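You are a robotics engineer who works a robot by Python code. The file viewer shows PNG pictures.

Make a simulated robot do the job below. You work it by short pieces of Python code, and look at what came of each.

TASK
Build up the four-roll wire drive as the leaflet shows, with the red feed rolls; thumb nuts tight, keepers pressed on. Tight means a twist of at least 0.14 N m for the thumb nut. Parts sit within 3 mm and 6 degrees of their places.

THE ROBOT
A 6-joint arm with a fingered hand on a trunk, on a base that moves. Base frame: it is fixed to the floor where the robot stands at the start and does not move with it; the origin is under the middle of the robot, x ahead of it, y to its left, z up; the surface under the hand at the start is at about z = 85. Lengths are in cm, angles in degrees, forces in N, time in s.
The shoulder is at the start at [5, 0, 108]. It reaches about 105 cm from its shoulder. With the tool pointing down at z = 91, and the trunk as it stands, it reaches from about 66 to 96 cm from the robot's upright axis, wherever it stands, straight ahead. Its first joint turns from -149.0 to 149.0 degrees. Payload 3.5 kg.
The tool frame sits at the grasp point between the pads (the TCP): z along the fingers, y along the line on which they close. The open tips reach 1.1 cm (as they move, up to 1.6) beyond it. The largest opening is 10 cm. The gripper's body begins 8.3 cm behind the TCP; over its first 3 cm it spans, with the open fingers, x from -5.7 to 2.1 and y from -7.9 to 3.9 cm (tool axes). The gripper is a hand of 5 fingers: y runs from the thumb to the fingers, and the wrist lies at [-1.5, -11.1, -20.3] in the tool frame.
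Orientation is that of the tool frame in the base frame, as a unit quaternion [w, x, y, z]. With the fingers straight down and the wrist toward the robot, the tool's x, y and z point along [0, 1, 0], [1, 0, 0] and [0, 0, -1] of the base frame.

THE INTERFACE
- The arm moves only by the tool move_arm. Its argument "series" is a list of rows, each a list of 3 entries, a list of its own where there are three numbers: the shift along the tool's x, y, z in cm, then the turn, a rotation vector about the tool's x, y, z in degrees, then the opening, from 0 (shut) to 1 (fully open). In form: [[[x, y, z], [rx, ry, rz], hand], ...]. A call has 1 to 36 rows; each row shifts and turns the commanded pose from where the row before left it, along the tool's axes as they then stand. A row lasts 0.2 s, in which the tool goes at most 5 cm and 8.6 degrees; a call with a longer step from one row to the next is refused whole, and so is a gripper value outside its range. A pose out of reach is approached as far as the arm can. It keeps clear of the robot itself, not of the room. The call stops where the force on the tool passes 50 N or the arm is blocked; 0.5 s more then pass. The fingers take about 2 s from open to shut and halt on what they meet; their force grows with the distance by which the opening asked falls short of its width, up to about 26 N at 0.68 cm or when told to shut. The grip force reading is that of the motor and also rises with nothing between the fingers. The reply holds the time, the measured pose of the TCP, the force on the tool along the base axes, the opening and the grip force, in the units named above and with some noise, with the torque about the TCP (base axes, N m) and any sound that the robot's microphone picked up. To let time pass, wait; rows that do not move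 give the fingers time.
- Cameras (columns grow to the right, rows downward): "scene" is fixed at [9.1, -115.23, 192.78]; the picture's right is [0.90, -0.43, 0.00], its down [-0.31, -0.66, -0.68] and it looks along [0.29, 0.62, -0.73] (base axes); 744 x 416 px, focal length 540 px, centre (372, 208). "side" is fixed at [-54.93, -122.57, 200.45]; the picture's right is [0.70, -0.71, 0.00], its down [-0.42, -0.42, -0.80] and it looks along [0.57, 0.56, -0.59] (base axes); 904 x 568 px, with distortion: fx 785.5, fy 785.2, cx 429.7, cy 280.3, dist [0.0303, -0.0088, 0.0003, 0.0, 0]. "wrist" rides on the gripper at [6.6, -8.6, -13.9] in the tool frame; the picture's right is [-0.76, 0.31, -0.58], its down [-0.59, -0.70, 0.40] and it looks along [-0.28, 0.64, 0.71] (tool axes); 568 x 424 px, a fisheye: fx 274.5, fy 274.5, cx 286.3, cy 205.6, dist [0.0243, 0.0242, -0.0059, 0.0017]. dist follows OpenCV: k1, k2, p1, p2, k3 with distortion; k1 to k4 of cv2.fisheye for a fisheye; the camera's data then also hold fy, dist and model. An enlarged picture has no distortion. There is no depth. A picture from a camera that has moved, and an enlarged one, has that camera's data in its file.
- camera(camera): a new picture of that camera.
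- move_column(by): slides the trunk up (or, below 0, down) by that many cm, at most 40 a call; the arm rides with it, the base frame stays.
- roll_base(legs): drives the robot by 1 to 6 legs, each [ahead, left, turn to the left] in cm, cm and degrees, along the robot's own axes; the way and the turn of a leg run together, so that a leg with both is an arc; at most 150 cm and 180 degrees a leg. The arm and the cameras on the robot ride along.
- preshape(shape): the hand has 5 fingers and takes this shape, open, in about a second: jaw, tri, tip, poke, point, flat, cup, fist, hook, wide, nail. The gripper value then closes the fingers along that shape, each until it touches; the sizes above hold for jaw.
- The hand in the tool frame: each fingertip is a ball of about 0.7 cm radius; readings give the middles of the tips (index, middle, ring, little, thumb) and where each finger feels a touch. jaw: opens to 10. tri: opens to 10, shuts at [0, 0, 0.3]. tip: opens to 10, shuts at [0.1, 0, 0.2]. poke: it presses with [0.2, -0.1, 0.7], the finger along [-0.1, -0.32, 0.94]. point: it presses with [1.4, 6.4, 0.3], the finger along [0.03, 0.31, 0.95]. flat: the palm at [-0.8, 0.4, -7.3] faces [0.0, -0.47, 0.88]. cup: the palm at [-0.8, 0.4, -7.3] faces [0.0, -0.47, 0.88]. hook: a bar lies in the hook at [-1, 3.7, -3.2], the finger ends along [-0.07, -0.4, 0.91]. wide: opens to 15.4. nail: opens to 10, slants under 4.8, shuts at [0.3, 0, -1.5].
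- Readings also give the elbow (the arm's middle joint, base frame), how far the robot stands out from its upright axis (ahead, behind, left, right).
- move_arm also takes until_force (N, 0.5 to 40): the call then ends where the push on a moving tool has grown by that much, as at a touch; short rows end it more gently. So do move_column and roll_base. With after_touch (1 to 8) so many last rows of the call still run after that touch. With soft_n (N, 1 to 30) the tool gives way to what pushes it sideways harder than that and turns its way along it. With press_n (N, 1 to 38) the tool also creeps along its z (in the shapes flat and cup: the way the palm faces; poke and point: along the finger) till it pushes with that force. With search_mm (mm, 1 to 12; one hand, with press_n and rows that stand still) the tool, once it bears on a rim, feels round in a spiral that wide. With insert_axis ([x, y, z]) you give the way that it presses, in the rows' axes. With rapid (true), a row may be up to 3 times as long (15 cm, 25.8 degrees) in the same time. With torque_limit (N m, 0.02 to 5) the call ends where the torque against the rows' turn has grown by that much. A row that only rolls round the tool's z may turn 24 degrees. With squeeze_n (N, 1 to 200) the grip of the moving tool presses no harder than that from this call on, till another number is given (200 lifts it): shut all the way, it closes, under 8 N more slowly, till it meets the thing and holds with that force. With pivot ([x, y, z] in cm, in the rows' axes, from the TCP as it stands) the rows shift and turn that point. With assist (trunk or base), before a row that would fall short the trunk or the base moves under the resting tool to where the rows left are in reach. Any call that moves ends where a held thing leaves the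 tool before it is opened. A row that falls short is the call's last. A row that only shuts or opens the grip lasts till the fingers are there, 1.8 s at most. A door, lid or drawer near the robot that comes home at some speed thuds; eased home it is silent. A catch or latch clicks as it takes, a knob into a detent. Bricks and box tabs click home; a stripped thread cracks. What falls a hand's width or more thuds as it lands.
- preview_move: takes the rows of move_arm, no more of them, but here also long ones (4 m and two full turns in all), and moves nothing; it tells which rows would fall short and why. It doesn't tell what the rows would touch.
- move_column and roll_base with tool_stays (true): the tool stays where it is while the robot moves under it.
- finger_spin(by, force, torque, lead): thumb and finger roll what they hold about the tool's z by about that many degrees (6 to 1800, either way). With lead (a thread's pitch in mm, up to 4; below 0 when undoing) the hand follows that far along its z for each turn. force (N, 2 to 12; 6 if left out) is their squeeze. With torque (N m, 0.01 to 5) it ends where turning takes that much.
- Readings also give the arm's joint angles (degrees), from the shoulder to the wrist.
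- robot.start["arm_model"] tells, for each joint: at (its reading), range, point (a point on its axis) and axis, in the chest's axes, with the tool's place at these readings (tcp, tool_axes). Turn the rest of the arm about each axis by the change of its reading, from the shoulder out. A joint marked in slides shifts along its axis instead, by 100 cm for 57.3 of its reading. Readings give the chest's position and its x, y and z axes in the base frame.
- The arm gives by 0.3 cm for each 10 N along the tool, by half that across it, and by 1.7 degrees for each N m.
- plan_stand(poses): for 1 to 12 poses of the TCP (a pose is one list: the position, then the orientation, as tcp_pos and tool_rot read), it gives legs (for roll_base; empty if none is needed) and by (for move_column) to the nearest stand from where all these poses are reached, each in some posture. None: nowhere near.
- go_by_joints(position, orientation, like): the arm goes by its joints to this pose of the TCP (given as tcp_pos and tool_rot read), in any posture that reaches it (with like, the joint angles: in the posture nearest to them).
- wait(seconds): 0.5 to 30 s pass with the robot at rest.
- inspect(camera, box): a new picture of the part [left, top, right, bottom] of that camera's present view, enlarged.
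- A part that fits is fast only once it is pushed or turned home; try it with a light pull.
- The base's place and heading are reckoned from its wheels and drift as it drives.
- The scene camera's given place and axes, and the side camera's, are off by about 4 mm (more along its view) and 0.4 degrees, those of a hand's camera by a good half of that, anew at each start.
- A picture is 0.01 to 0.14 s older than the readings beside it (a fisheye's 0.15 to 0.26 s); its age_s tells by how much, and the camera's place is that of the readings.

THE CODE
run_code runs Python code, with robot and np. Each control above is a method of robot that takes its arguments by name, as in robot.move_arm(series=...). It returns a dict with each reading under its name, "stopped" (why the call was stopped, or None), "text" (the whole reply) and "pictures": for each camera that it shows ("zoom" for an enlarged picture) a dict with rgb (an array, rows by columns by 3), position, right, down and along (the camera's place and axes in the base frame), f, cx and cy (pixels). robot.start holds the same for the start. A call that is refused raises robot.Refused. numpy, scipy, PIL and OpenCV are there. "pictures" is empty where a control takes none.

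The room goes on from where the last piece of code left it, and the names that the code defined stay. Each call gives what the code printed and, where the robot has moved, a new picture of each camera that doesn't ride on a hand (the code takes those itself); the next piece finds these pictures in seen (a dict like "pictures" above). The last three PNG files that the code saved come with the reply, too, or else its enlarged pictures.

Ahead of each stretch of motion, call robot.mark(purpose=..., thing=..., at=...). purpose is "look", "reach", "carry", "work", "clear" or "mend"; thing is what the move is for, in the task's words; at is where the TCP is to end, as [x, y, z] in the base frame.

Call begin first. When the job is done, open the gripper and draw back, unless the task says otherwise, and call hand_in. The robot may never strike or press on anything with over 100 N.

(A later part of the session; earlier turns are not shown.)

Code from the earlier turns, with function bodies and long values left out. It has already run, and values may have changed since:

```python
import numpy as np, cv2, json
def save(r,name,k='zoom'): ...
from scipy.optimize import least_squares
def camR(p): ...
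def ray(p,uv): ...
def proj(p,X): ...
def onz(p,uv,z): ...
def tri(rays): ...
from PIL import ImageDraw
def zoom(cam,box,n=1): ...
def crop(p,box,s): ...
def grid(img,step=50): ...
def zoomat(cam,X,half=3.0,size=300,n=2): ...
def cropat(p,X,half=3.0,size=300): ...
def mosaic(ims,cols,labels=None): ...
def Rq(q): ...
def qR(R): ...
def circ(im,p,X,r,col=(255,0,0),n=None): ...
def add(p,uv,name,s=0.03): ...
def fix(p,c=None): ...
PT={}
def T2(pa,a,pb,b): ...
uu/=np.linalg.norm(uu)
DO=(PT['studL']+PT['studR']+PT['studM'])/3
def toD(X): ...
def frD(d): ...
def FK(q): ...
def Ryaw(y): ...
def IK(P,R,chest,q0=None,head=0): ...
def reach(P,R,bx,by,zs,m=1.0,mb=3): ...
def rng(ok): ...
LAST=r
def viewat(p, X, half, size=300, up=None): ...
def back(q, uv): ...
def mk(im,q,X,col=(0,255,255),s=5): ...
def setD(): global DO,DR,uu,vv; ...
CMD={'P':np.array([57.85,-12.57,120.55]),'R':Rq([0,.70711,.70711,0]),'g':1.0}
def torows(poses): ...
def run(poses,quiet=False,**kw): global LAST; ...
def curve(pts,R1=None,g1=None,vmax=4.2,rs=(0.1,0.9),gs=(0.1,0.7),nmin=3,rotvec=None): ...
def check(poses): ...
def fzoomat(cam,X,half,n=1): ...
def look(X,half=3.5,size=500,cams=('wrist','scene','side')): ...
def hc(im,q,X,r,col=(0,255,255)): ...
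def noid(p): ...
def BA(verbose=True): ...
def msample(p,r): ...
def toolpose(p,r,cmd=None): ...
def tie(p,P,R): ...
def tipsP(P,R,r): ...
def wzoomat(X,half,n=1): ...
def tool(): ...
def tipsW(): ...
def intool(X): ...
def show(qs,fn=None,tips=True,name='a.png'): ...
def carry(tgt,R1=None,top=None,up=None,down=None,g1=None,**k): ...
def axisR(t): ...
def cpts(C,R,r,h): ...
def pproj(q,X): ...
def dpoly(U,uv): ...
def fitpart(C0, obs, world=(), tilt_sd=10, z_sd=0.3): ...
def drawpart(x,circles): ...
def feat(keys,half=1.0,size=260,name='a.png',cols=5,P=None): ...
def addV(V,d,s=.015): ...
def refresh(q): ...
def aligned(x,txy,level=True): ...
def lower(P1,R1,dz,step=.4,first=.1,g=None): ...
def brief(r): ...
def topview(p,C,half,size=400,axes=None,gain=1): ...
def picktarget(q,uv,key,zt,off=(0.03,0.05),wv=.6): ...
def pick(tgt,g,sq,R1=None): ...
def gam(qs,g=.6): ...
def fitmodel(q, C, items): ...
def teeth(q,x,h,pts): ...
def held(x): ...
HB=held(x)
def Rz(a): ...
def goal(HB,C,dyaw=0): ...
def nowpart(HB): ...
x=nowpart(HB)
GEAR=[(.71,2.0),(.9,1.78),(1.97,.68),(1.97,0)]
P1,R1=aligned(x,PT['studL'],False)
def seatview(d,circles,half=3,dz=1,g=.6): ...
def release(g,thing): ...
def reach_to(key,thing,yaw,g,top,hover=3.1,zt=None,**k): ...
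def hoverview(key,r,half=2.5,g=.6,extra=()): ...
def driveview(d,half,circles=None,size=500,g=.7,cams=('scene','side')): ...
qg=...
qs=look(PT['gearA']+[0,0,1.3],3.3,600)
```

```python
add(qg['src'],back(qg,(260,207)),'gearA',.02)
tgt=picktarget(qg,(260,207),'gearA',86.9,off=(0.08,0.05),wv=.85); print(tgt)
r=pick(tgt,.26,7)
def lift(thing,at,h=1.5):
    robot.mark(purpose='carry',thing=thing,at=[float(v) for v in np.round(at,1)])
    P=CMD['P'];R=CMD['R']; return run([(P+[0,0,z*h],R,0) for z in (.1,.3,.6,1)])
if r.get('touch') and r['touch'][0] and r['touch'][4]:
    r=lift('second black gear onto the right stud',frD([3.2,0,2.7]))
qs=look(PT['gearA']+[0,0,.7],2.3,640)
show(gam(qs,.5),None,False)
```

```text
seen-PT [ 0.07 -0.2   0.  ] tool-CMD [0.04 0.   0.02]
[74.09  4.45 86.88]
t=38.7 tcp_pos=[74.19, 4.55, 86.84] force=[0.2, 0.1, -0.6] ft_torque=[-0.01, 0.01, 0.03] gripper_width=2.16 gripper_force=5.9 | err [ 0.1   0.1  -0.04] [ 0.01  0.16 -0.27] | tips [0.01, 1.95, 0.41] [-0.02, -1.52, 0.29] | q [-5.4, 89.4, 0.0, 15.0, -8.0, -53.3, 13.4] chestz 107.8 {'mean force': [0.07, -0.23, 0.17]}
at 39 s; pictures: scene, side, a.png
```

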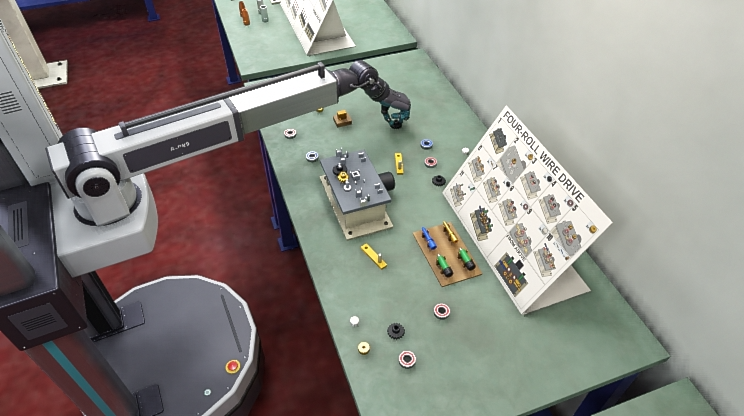

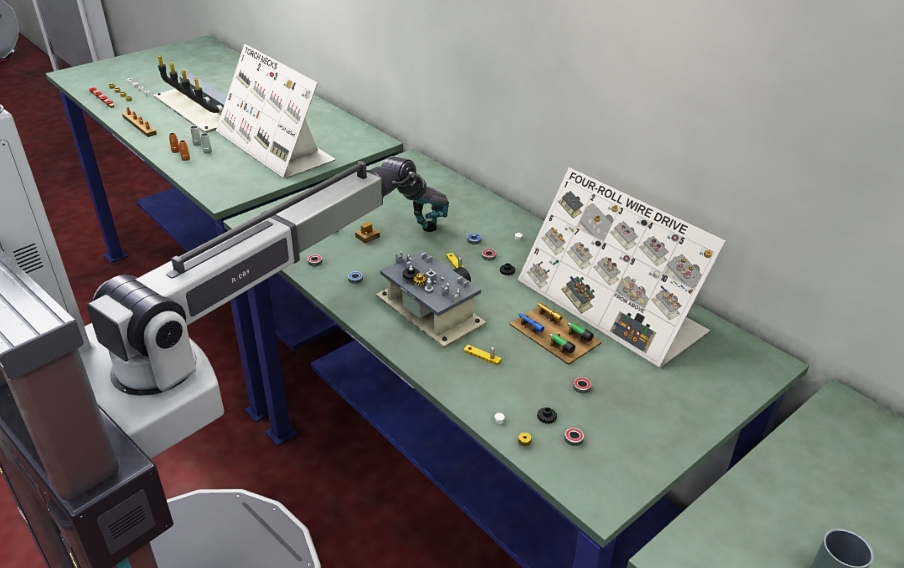

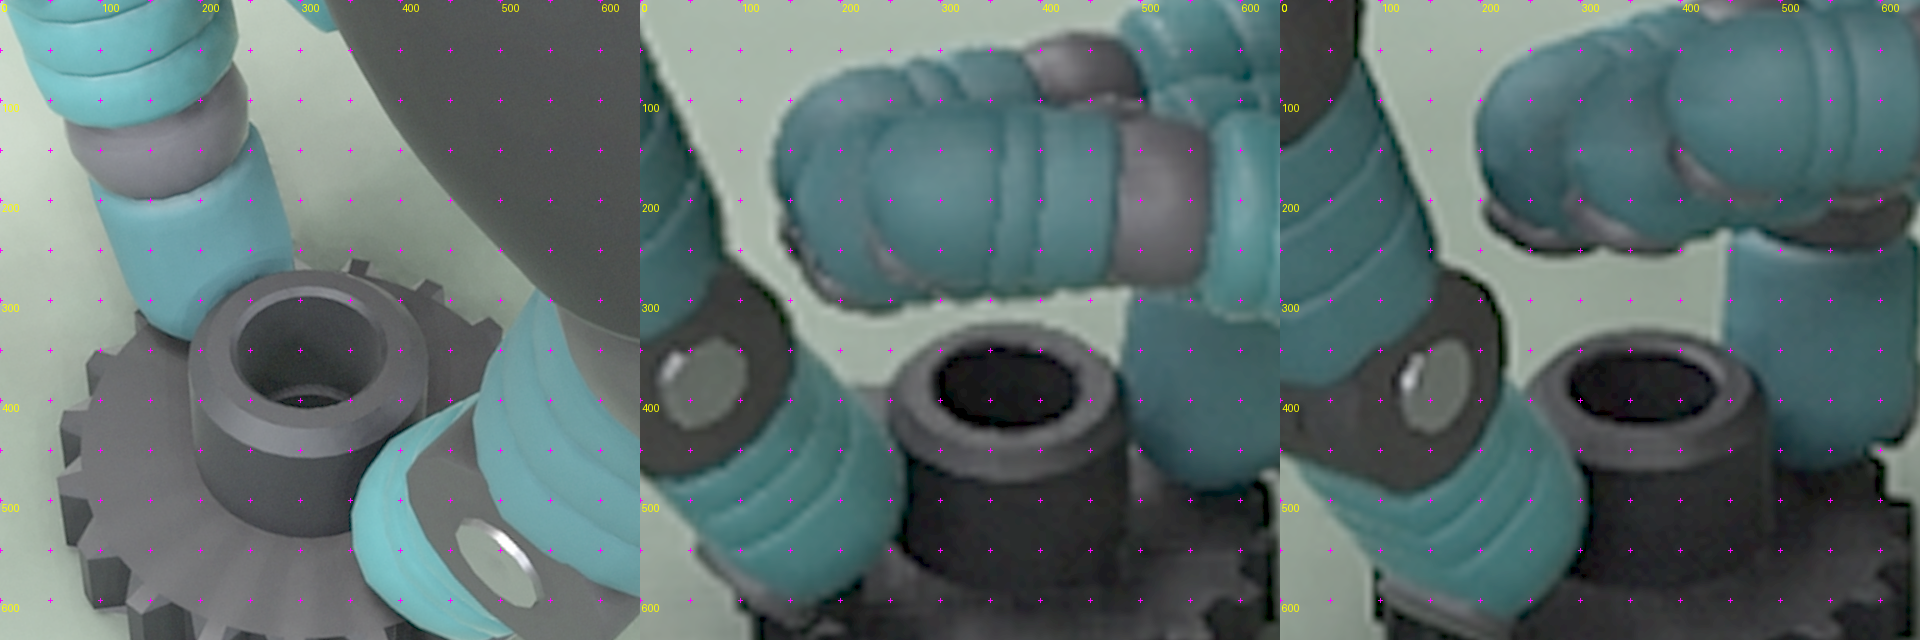

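```python
def wait(s=.5):
    global LAST
    r=robot.wait(seconds=s); LAST=r; brief(r); return r
r=wait(.5)
qs=look(PT['gearA']+[.4,0,-.8],2.6,600)
show(gam(qs,.5),None,True)
```

```text
t=39.3 tcp_pos=[74.2, 4.56, 86.89] force=[0.2, 0.0, 1.3] ft_torque=[0.0, 0.02, -0.01] gripper_width=1.77 gripper_force=7.4 | err [0.11 0.11 0.01] [-0.08  0.08 -0.43] | tips [0.03, 1.71, 0.38] [-0.02, -1.04, 0.19] | q [-5.4, 89.4, 0.0, 15.0, -8.0, -53.4, 13.4] chestz 107.8 {'mean force': [0.06, 0.35, 0.51], 'touch': [[0.13, 1.2, 0.3], None, None, None, [0.11, -0.73, 0.39]]}
at 39 s; pictures: scene, side, a.png
```

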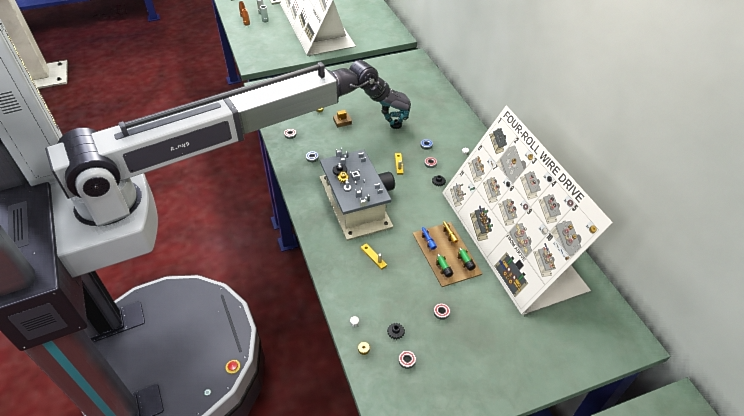

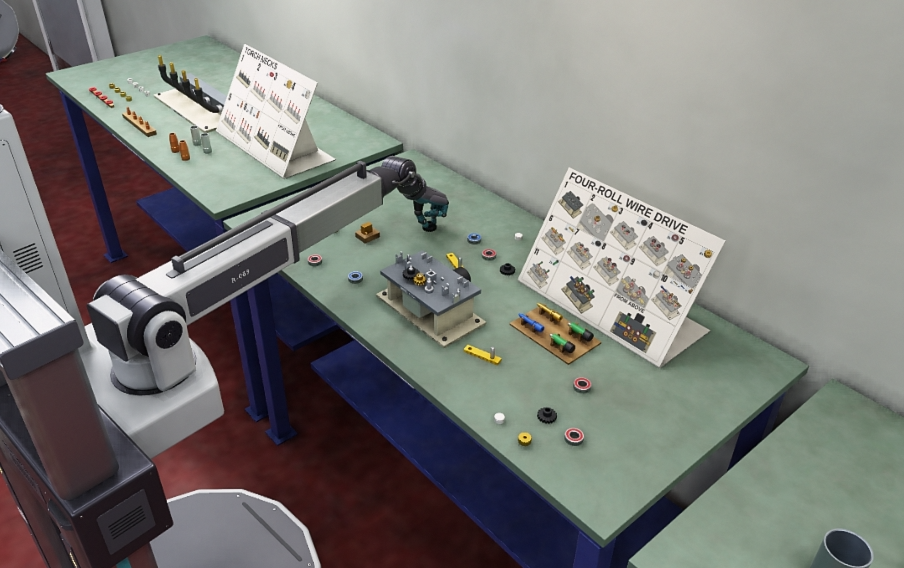

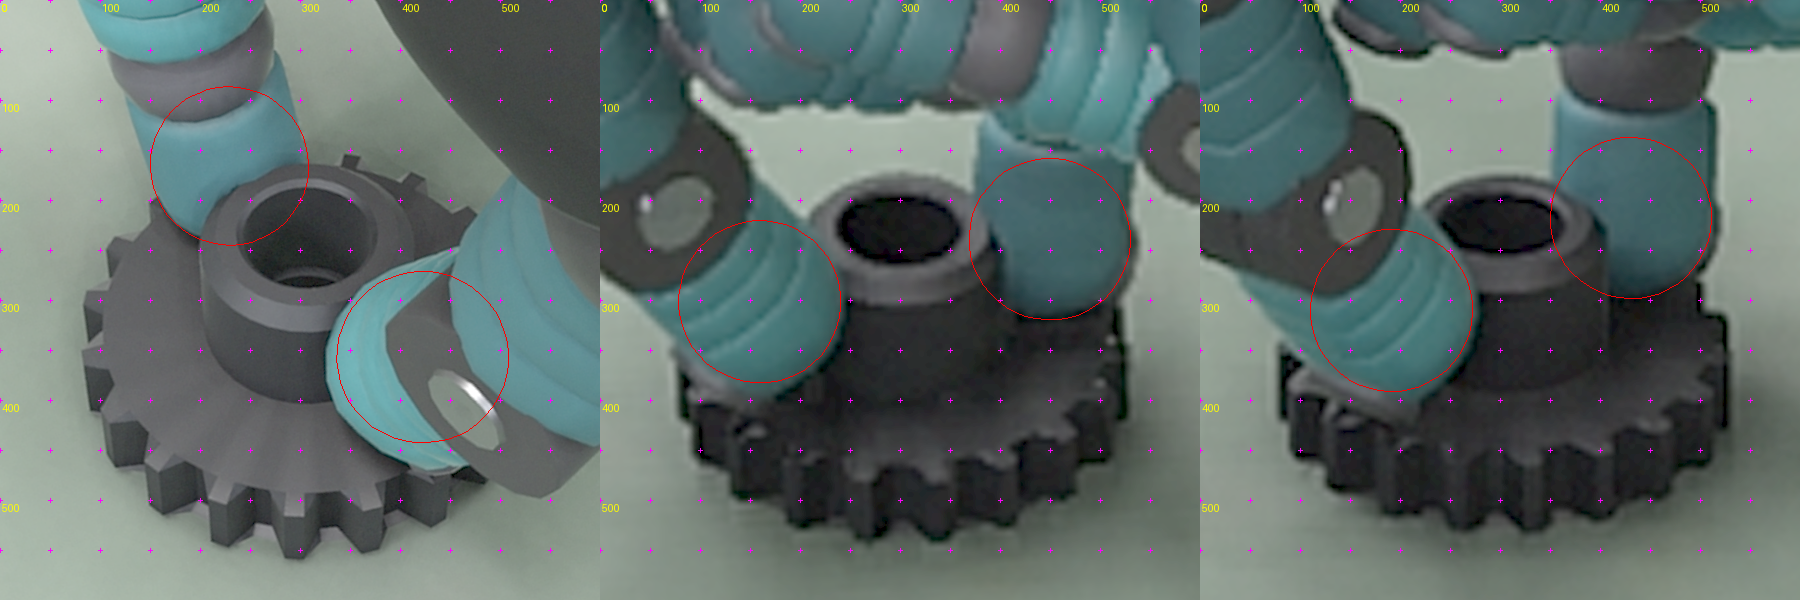

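```python
def pick(tgt,g,sq,R1=None,still=3):
    ps=curve([np.r_[tgt[:2],(tgt[2]+CMD['P'][2]*2)/3],np.r_[tgt[:2],(tgt[2]*2+CMD['P'][2])/3],tgt],R1,g1=g,vmax=1.1,gs=(0,.5))
    ps+=[(ps[-1][0],ps[-1][1],0.0)]*(1+still)
    return run(ps,squeeze_n=sq)
r=lift('second black gear onto the right stud',frD([3.2,0,2.7]))
C0=PT['gearA']+[.35,0,-.5]
qs=look(C0+[0,0,1.0],2.3,640)
show(gam(qs,.5),drawpart(np.r_[C0,np.zeros(5)],[(.71,2),(1.97,0)]),False)
```

```text
t=40.4 tcp_pos=[74.01, 4.46, 88.33] force=[0.2, -0.6, -0.1] ft_torque=[0.0, -0.01, -0.01] gripper_width=1.72 gripper_force=6.8 | err [-0.08  0.01 -0.05] [-0.08  0.08 -0.43] | tips [0.03, 1.71, 0.38] [0.02, -0.96, 0.23] | q [-5.4, 90.5, 0.0, 14.9, -7.9, -54.5, 13.2] chestz 107.8 {'touch': [[0.04, 1.12, 0.4], None, None, None, [0.05, -0.48, 0.18]]}
at 40 s; pictures: scene, side, a.png
```

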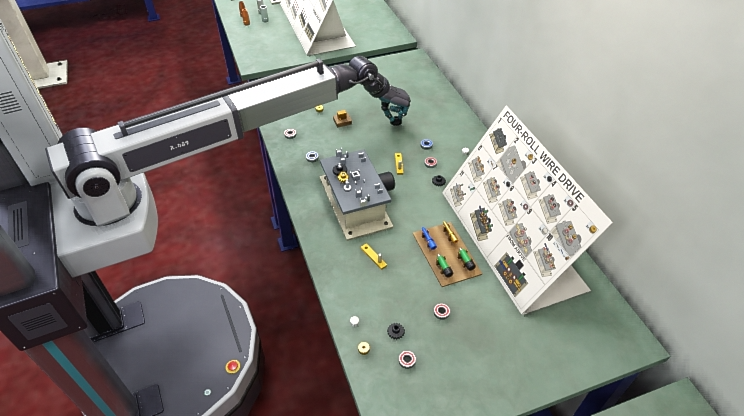

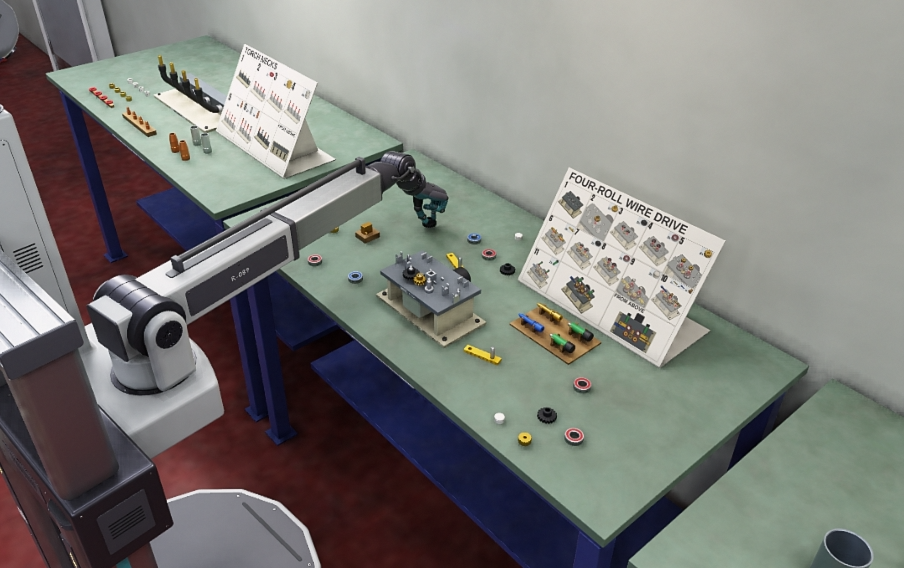

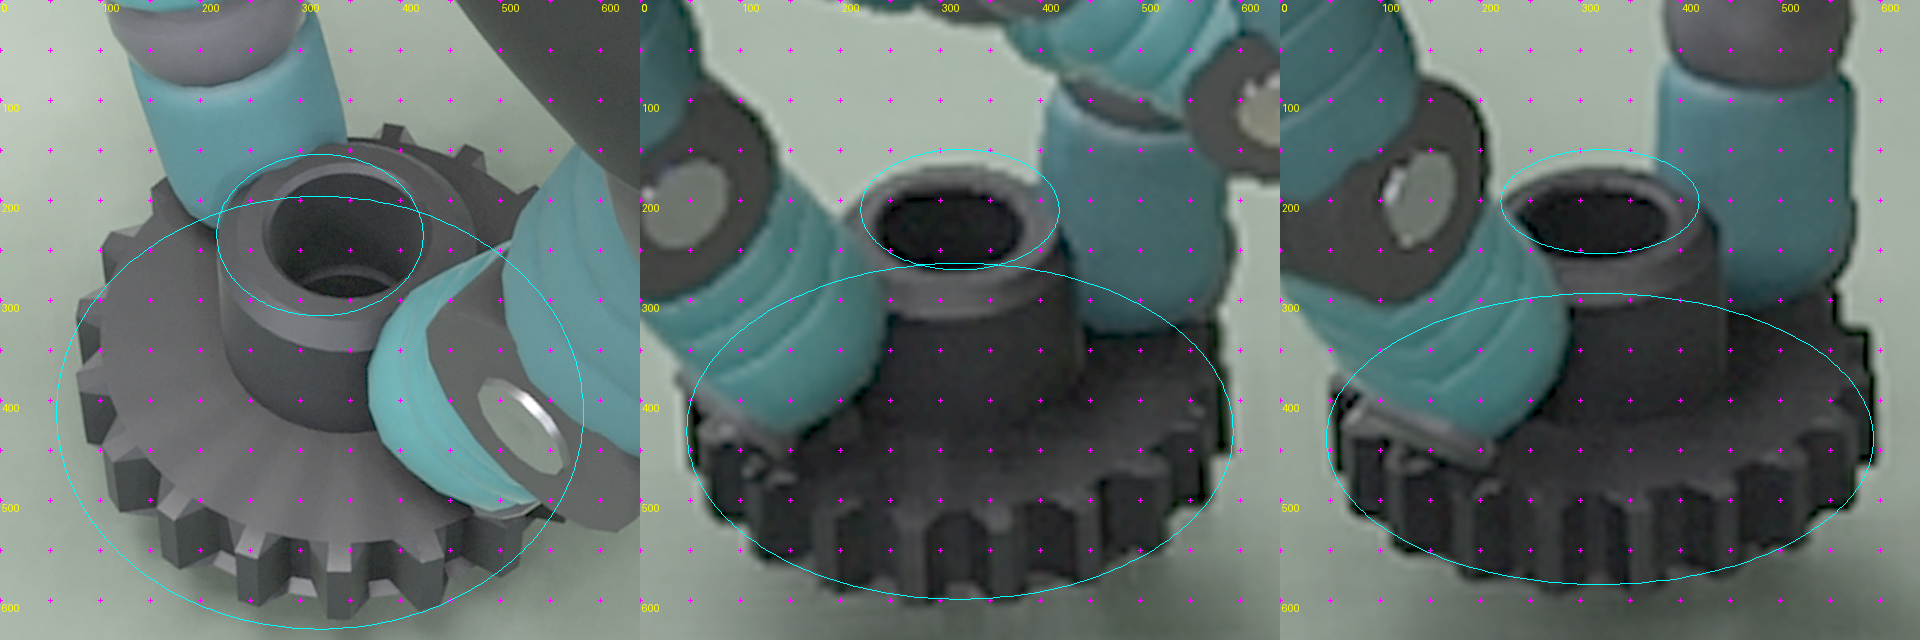

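```python
w,s_,d_=qs
tt=[(473,146),(394,124),(158,180),(108,238),(79,308),(82,381),(111,458),(168,520),(249,557),(340,572),(428,565)]
x=fitpart(C0,[(w,.71,2,[(240,230),(345,319),(345,143)]),(w,.53,1.9,[(270,235),(345,173),(425,232)]),(w,.9,1.78,[(345,352),(217,260),(260,330),(473,235)]),(w,.9,.73,[(345,433),(260,408)]),(w,1.97,.68,tt),
 (s_,.57,2,[(232,226),(386,226),(308,185),(308,267)]),(s_,1.97,0,[(268,604),(360,603),(190,590),(443,580),(120,557),(515,545),(68,510),(565,500),(583,445)]),
 (d_,.57,2,[(390,215),(310,185),(310,254)]),(d_,1.97,0,[(272,592),(368,587),(190,578),(455,570),(120,552),(528,547),(70,512),(575,505),(595,462)])])
def phase(a,n): return np.degrees(np.angle(np.mean(np.exp(1j*np.radians(a*n)))))/n
a=teeth(w,x,.68,tt); print(a,phase(a,19))
def held(x):
    P,R=tool(); return R.T@(x[:3]-x[5:8]*.7-P),R.T@axisR(x[3:5])
HB=held(x); print(HB[0],HB[1][:,2])
ims=[]
for c in ('scene','side'):
    p=fzoomat(c,frD([0,0,1.6]),3,4); im=grid(topview(p,frD([0,0,1.64]),2.5,500,gain=1.5)); d=ImageDraw.Draw(im)
    for k in range(13):
        t=np.radians(180+k*360/13); d.line([250+130*np.cos(t),250-130*np.sin(t),250+165*np.cos(t),250-165*np.sin(t)],fill=(255,0,0))
    ims.append(im)
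mosaic(ims,2).save('a.png')
```

```text
bottom [74.4   4.56 86.44] D [-27.43  26.01  -7.45] tilt [-2.34 -1.58] wrist shift [-0.01  0.07 -0.08] sd [0.04 0.05 0.04 0.51 0.62] rms 1.16
[ 25.5   44.17 100.4  119.05 138.2  156.94 177.25 196.36 214.99 233.66 251.26] 6.019259342997282
[0.11 0.33 1.81] [ 0.04 -0.03 -1.  ]
at 40 s; pictures: a.png
```

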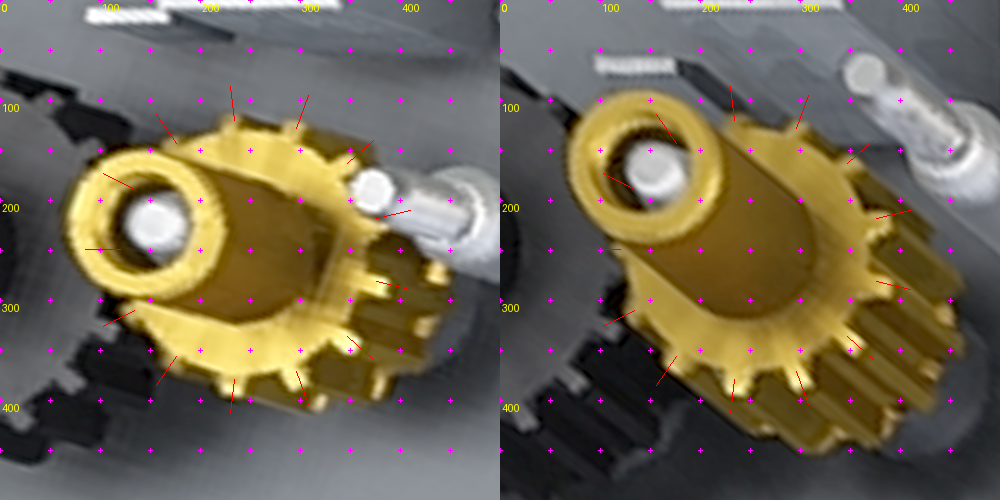

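```python
P1,R1=goal(HB,PT['studR']+[0,0,.45],-14)
ps=carry(P1,R1,top=105,vmax=3.9); assert check(ps)
r=run(ps)
qs=look(PT['studR']+[0,0,-.3],3.3,600); x=nowpart(HB); print(toD(x[:3]),x[3:5])
DCIRC=[((-3.2,0,.8),.98),((3.2,0,.8),.98),((-3.2,0,3.63),.2),((3.2,0,3.63),.2),((0,0,2.62),.25)]
show(gam(qs),drawpart(x,GEAR),False)
```

```text
t=45.2 tcp_pos=[45.42, -23.66, 99.77] force=[0.2, -1.4, -0.1] ft_torque=[0.01, 0.01, -0.04] gripper_width=1.72 gripper_force=7.1 | err [ 0.06 -0.02  0.01] [ 0.05 -0.02 -0.06] | tips [0.03, 1.71, 0.38] [0.02, -0.96, 0.23] | q [22.9, 104.0, 0.0, 1.7, 4.4, -69.0, -3.4] chestz 107.92 {'touch': [[0.02, 1.27, 0.28], None, None, None, [-0.05, -0.54, 0.19]]}
[3.17 0.01 4.04] [ 0.12 -0.13]
at 45 s; pictures: scene, side, a.png
```

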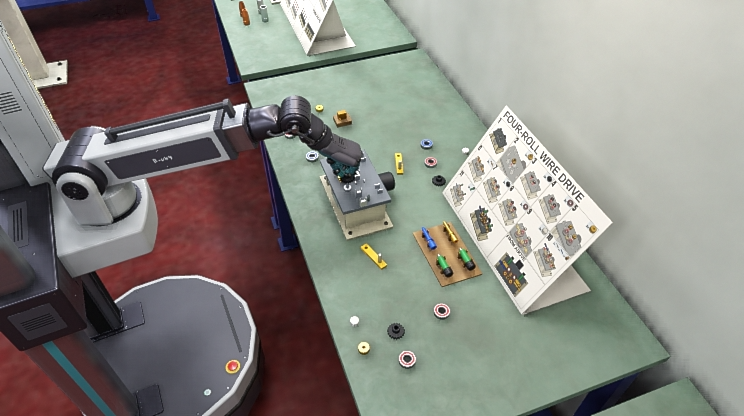

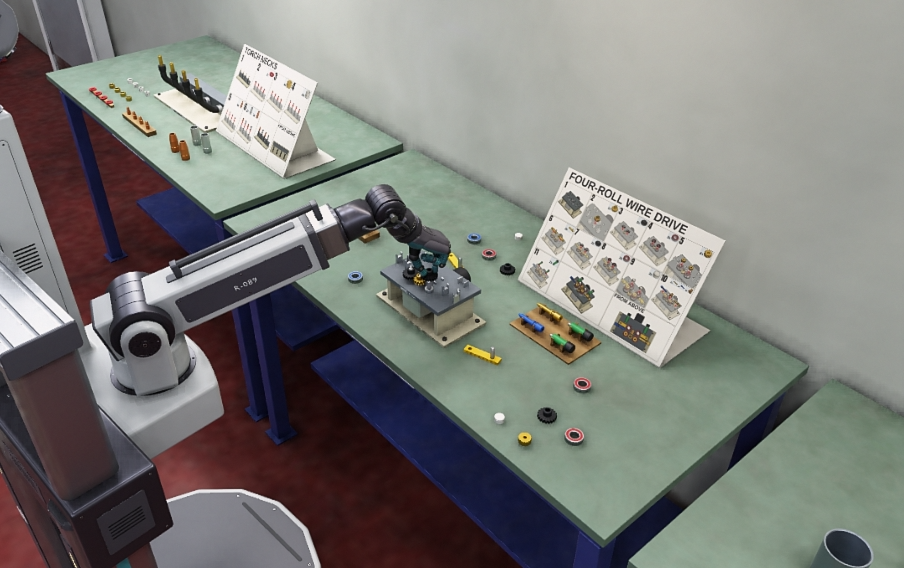

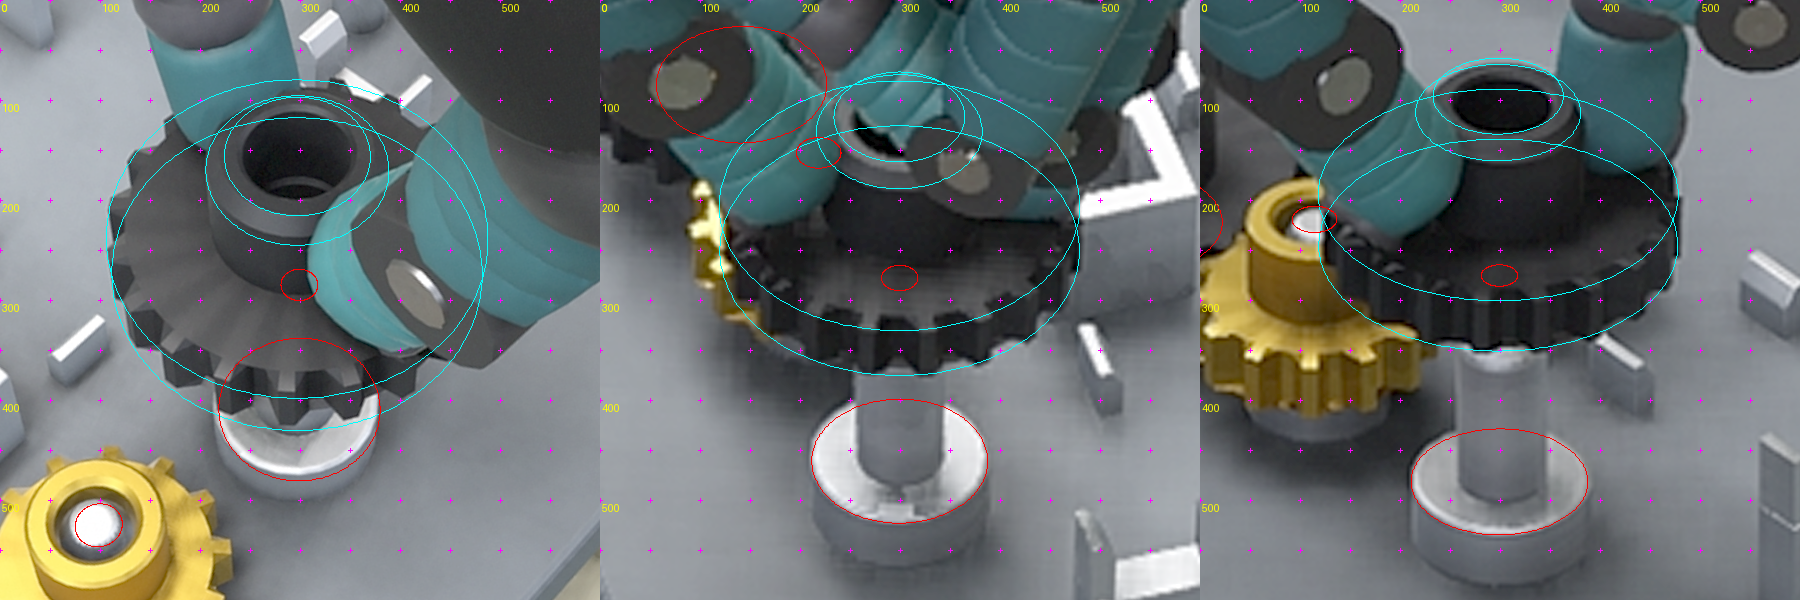

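```python
x[:3]+=.03*uu
P1,R1=aligned(x,PT['studR'],False)
r=run(lower(P1,R1,x[2]-(DO[2]+.85)+.1,.4),until_force=4)
qs=seatview([3.2,0,.88],GEAR); print(toD(nowpart(HB)[:3]))
```

```text
t=48.0 tcp_pos=[45.46, -23.59, 96.73] force=[-0.1, 0.5, 2.0] ft_torque=[0.01, -0.06, 0.0] gripper_width=1.73 gripper_force=6.9 | err [0.11 0.05 0.26] [ 0.02 -0.18 -0.06] | tips [0.01, 1.76, 0.39] [-0.07, -1.04, 0.19] | q [23.0, 100.6, 0.0, 1.3, 4.6, -65.6, -3.8] chestz 107.92 {'stopped': "stopped in row 10: the force on the tool changed by as much as was asked; the commanded pose now lies on the row's line, as far along as the tool got", 'touch': [[0.07, 1.4, 0.49], None, None, None, [0.01, -0.55, 0.31]]}
[3.17 0.07 1.02]
at 48 s; pictures: scene, side, a.png
```

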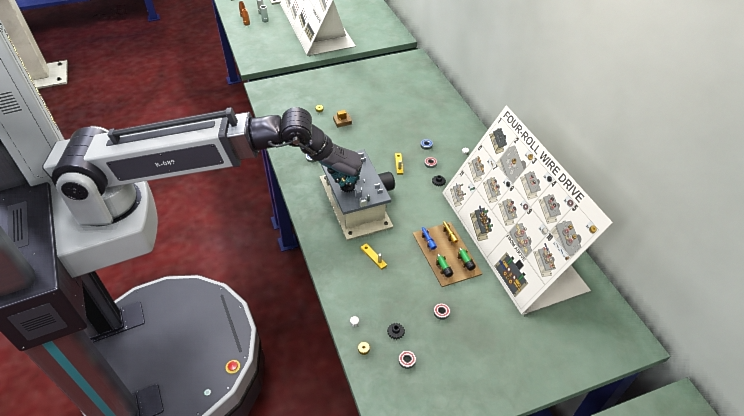

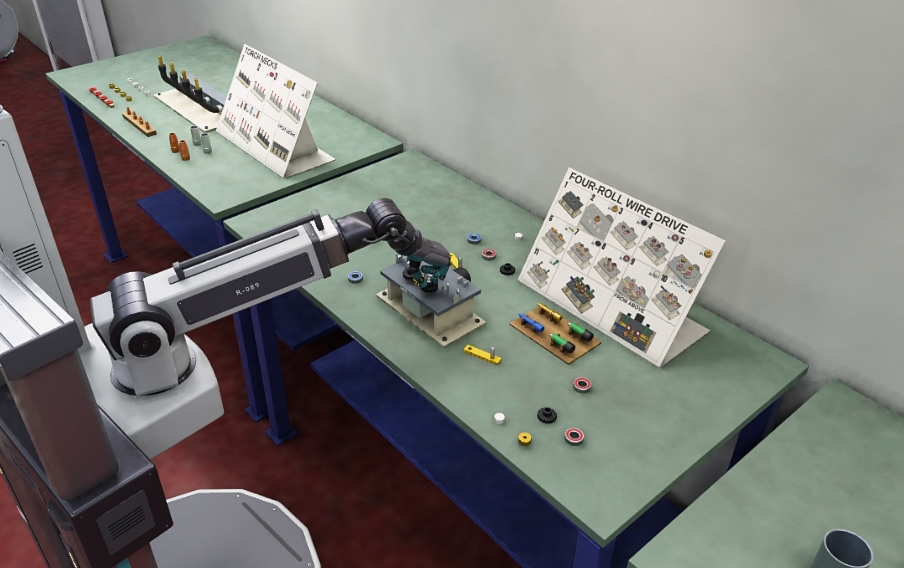

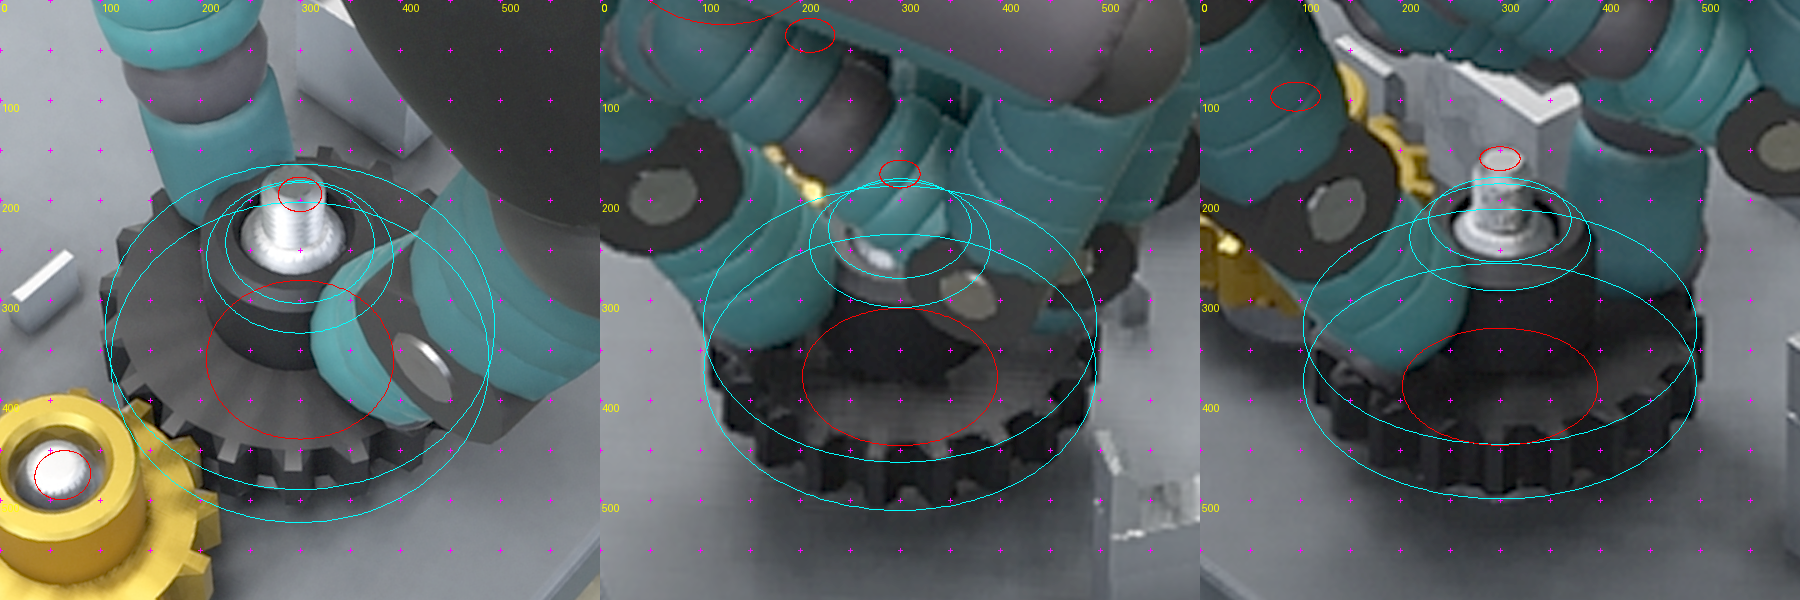

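```python
CMD['P']=tool()[0].copy()
release(.28,'black gear on the right stud')
reach_to('rollB','red feed roll (step 4)',-10,.48,105,hover=3.3)
qg=hoverview('rollB',1.62,3,1,extra=driveview([0,0,1.5],5.5,[((-3.2,0,2.9),.71),((3.2,0,2.9),.71),((3.2,0,1.58),1.97),((0,0,1.6),1.42)]))
```

```text
t=49.5 tcp_pos=[45.3, -23.65, 96.65] force=[0.1, 0.5, -0.2] ft_torque=[0.01, 0.02, -0.04] gripper_width=2.99 gripper_force=0.1 | err [-0.13 -0.04 -0.07] [ 0.05 -0.02  0.03] | tips [-0.04, 2.41, 0.43] [-0.12, -1.51, 0.25] | q [23.0, 100.5, 0.0, 1.3, 4.6, -65.6, -3.8] chestz 107.92 {'mean force': [-0.14, 0.47, 1.43]}
t=53.0 tcp_pos=[75.47, -15.81, 89.34] force=[-0.6, 0.1, -0.3] ft_torque=[-0.01, 0.01, 0.01] gripper_width=4.72 gripper_force=0.0 | err [-0.01  0.14 -0.1 ] [ 0.09  0.07 -0.23] | tips [0.03, 3.1, 0.42] [0.09, -3.29, 0.25] | q [9.4, 91.3, 0.0, 16.1, -0.5, -54.5, 1.0] chestz 108.01 {}
at 53 s; pictures: scene, side, a.png
```

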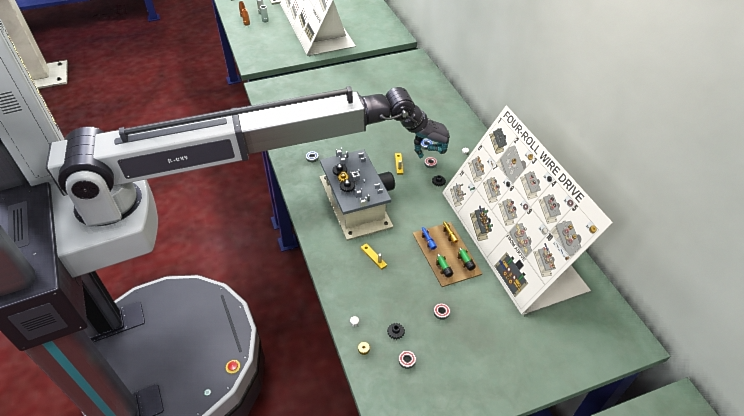

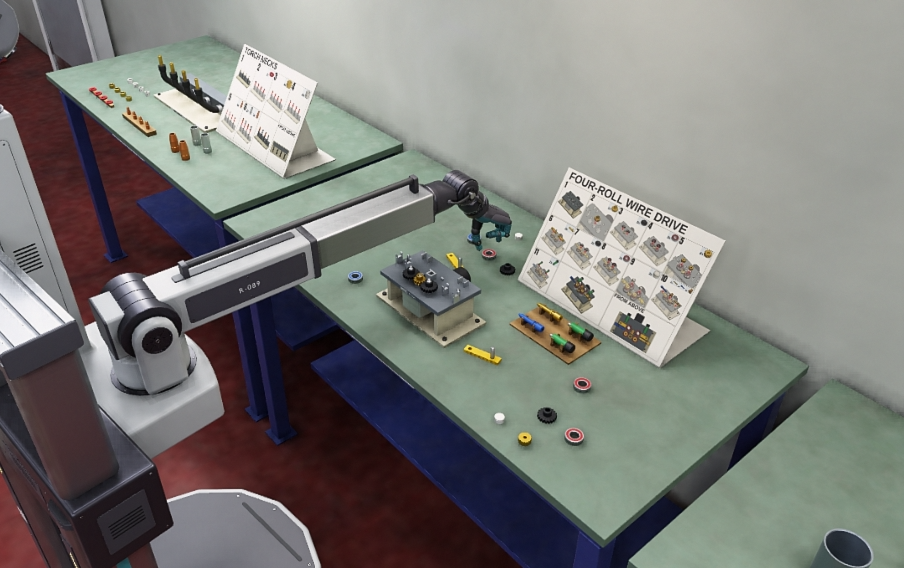

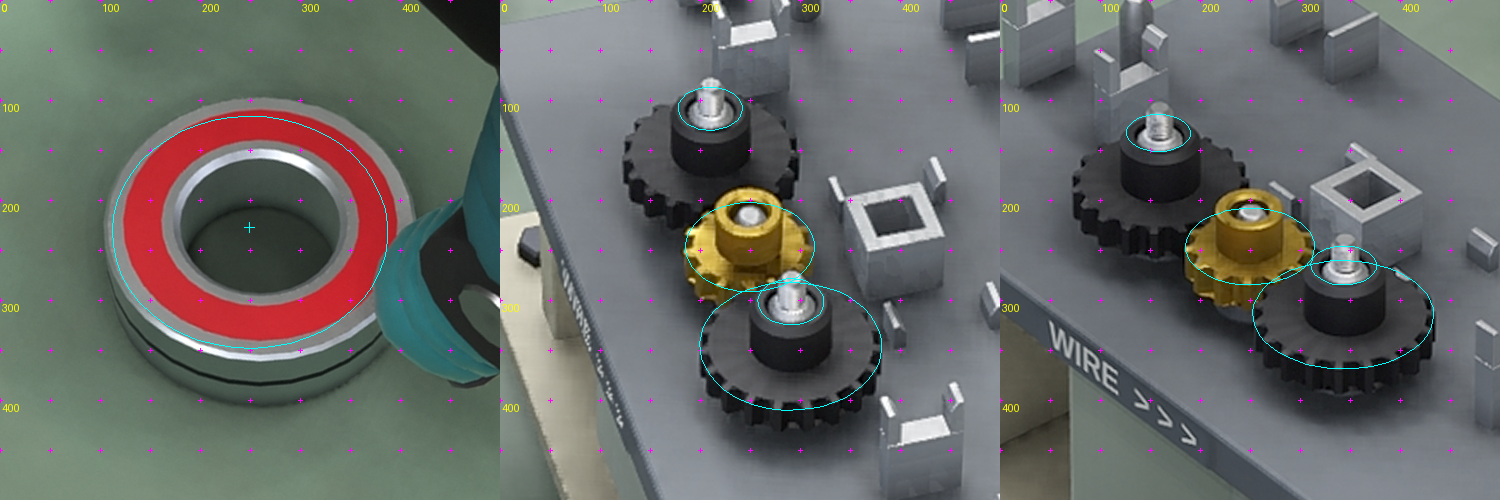

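```python
def rededges(q,C,rmax=2.1):
    im=q['rgb'].astype(float); red=(im[...,0]-np.maximum(im[...,1],im[...,2]))
    sm=cv2.GaussianBlur(red,(0,0),1.2); lvl=np.percentile(sm[sm>40],60)/2 if (sm>40).sum()>50 else 999
    m=(sm>lvl).astype(np.uint8); cs,_=cv2.findContours(m,cv2.RETR_LIST,cv2.CHAIN_APPROX_NONE)
    gy,gx=np.gradient(sm); pts=[]; step=max(3,int(.07*q['f']/np.linalg.norm(C-q['position'])))
    for c in cs:
        if len(c)<40: continue
        for x,y in c[::6,0]:
            g=np.array([gx[y,x],gy[y,x]]); n=np.linalg.norm(g)
            if n<1: continue
            g/=n; xo,yo=np.round([x,y]-g*step).astype(int)
            if not(0<=xo<im.shape[1] and 0<=yo<im.shape[0]): continue
            o=im[yo,xo]
            if o.min()<70 or o[1]-o[0]>18 or o[0]-o[2]>45: continue
            p=np.array([x,y],float)-g*(sm[y,x]-lvl)/n
            if np.linalg.norm((onz(q,p,C[2])-C)[:2])<rmax: pts.append(p)
    return np.array(pts)
RI,RO=1.16,1.62
def fitroll(qs,Ctop,level=False,zsd=.3):
    obs=[]
    for q in qs:
        pts=rededges(q,Ctop)
        if len(pts)<8: continue
        C=np.array(Ctop,float)
        for it in range(3):
            X=np.array([onz(q,p,C[2])[:2] for p in pts])
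            s=least_squares(lambda c:np.minimum(abs(np.linalg.norm(X-c,axis=1)-RI),abs(np.linalg.norm(X-c,axis=1)-RO)),C[:2],loss='cauchy',f_scale=.1); C[:2]=s.x
        rr=np.linalg.norm(X-C[:2],axis=1); k=max(1,len(pts)//30)
        for r0 in (RI,RO):
            sel=pts[abs(rr-r0)<.17][::k]
            if len(sel): obs.append((q,r0,1.2,sel))
        print(q['src']['cam'],len(pts),C,np.median(rr[rr<1.4]) if (rr<1.4).any() else 0,np.median(rr[rr>1.4]) if (rr>1.4).any() else 0)
    if level: return C
    return fitpart(np.array(Ctop)-[0,0,1.2],obs,z_sd=zsd)
C=fitroll([qg],PT['rollB'],True); uv=pproj(qg,C)[0]
add(qg['src'],back(qg,uv),'rollB',.02)
tgt=picktarget(qg,uv,'rollB',86.28,off=(0.05,0.0),wv=.85); print(tgt)
r=pick(tgt,.45,9)
if r.get('touch') and r['touch'][0] and r['touch'][4]:
    r=lift('red feed roll onto the left gear',frD([-3.2,0,2.9]))
Ct=tool()[0]+[0,0,-.1]
qs=look(Ct-[0,0,.3],2.8,600)
x=fitroll(qs,Ct)
ROLL=[(RI,1.2),(RO,1.2),(1.85,0)]
show(qs,drawpart(x,ROLL),False)
```

```text
wrist 195 [ 75.47 -16.11  86.14] 1.160210925991539 1.6146470514172433
seen-PT [-0.01 -0.16  0.  ] tool-CMD [-0.05  0.08 -0.05]
[ 75.51 -16.22  86.33]
t=56.1 tcp_pos=[75.56, -16.26, 86.3] force=[0.8, 0.4, 1.4] ft_torque=[-0.01, 0.0, -0.02] gripper_width=2.72 gripper_force=6.1 | err [ 0.05 -0.04 -0.03] [ 0.09  0.07 -0.23] | tips [0.05, 2.06, 0.4] [0.0, -2.36, 0.26] | q [9.6, 88.9, 0.0, 16.1, -0.3, -52.1, 0.7] chestz 108.01 {'mean force': [-0.07, 0.0, 0.46], 'touch': [[0.23, 1.71, 0.28], None, None, None, [0.2, -1.93, 0.21]]}
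t=57.4 tcp_pos=[75.64, -16.26, 87.69] force=[-0.5, -0.1, -1.2] ft_torque=[-0.02, 0.02, -0.02] gripper_width=2.9 gripper_force=8.7 | err [ 0.13 -0.04 -0.14] [ 0.09  0.07 -0.23] | tips [0.1, 2.09, 0.43] [0.0, -2.36, 0.26] | q [9.7, 90.0, 0.0, 16.2, -0.3, -53.1, 0.6] chestz 108.01 {'touch': [[0.24, 1.71, 0.37], None, None, None, [0.14, -1.83, 0.24]]}
wrist 242 [ 75.59 -16.06  87.51] 1.1661210193331952 1.6140598383616527
scene 223 [ 75.52 -15.91  87.51] 1.154857236495652 1.5760570463995036
side 188 [ 75.52 -15.9   87.51] 1.1445638805224003 1.5793415460148632
bottom [ 75.53 -15.92  86.3 ] D [-7.14 29.02 -7.59] tilt [-1.44  0.38] wrist shift [-0.08  0.2   0.04] sd [0.03 0.03 0.03 0.3  0.32] rms 0.69
at 57 s; pictures: scene, side, a.png
```

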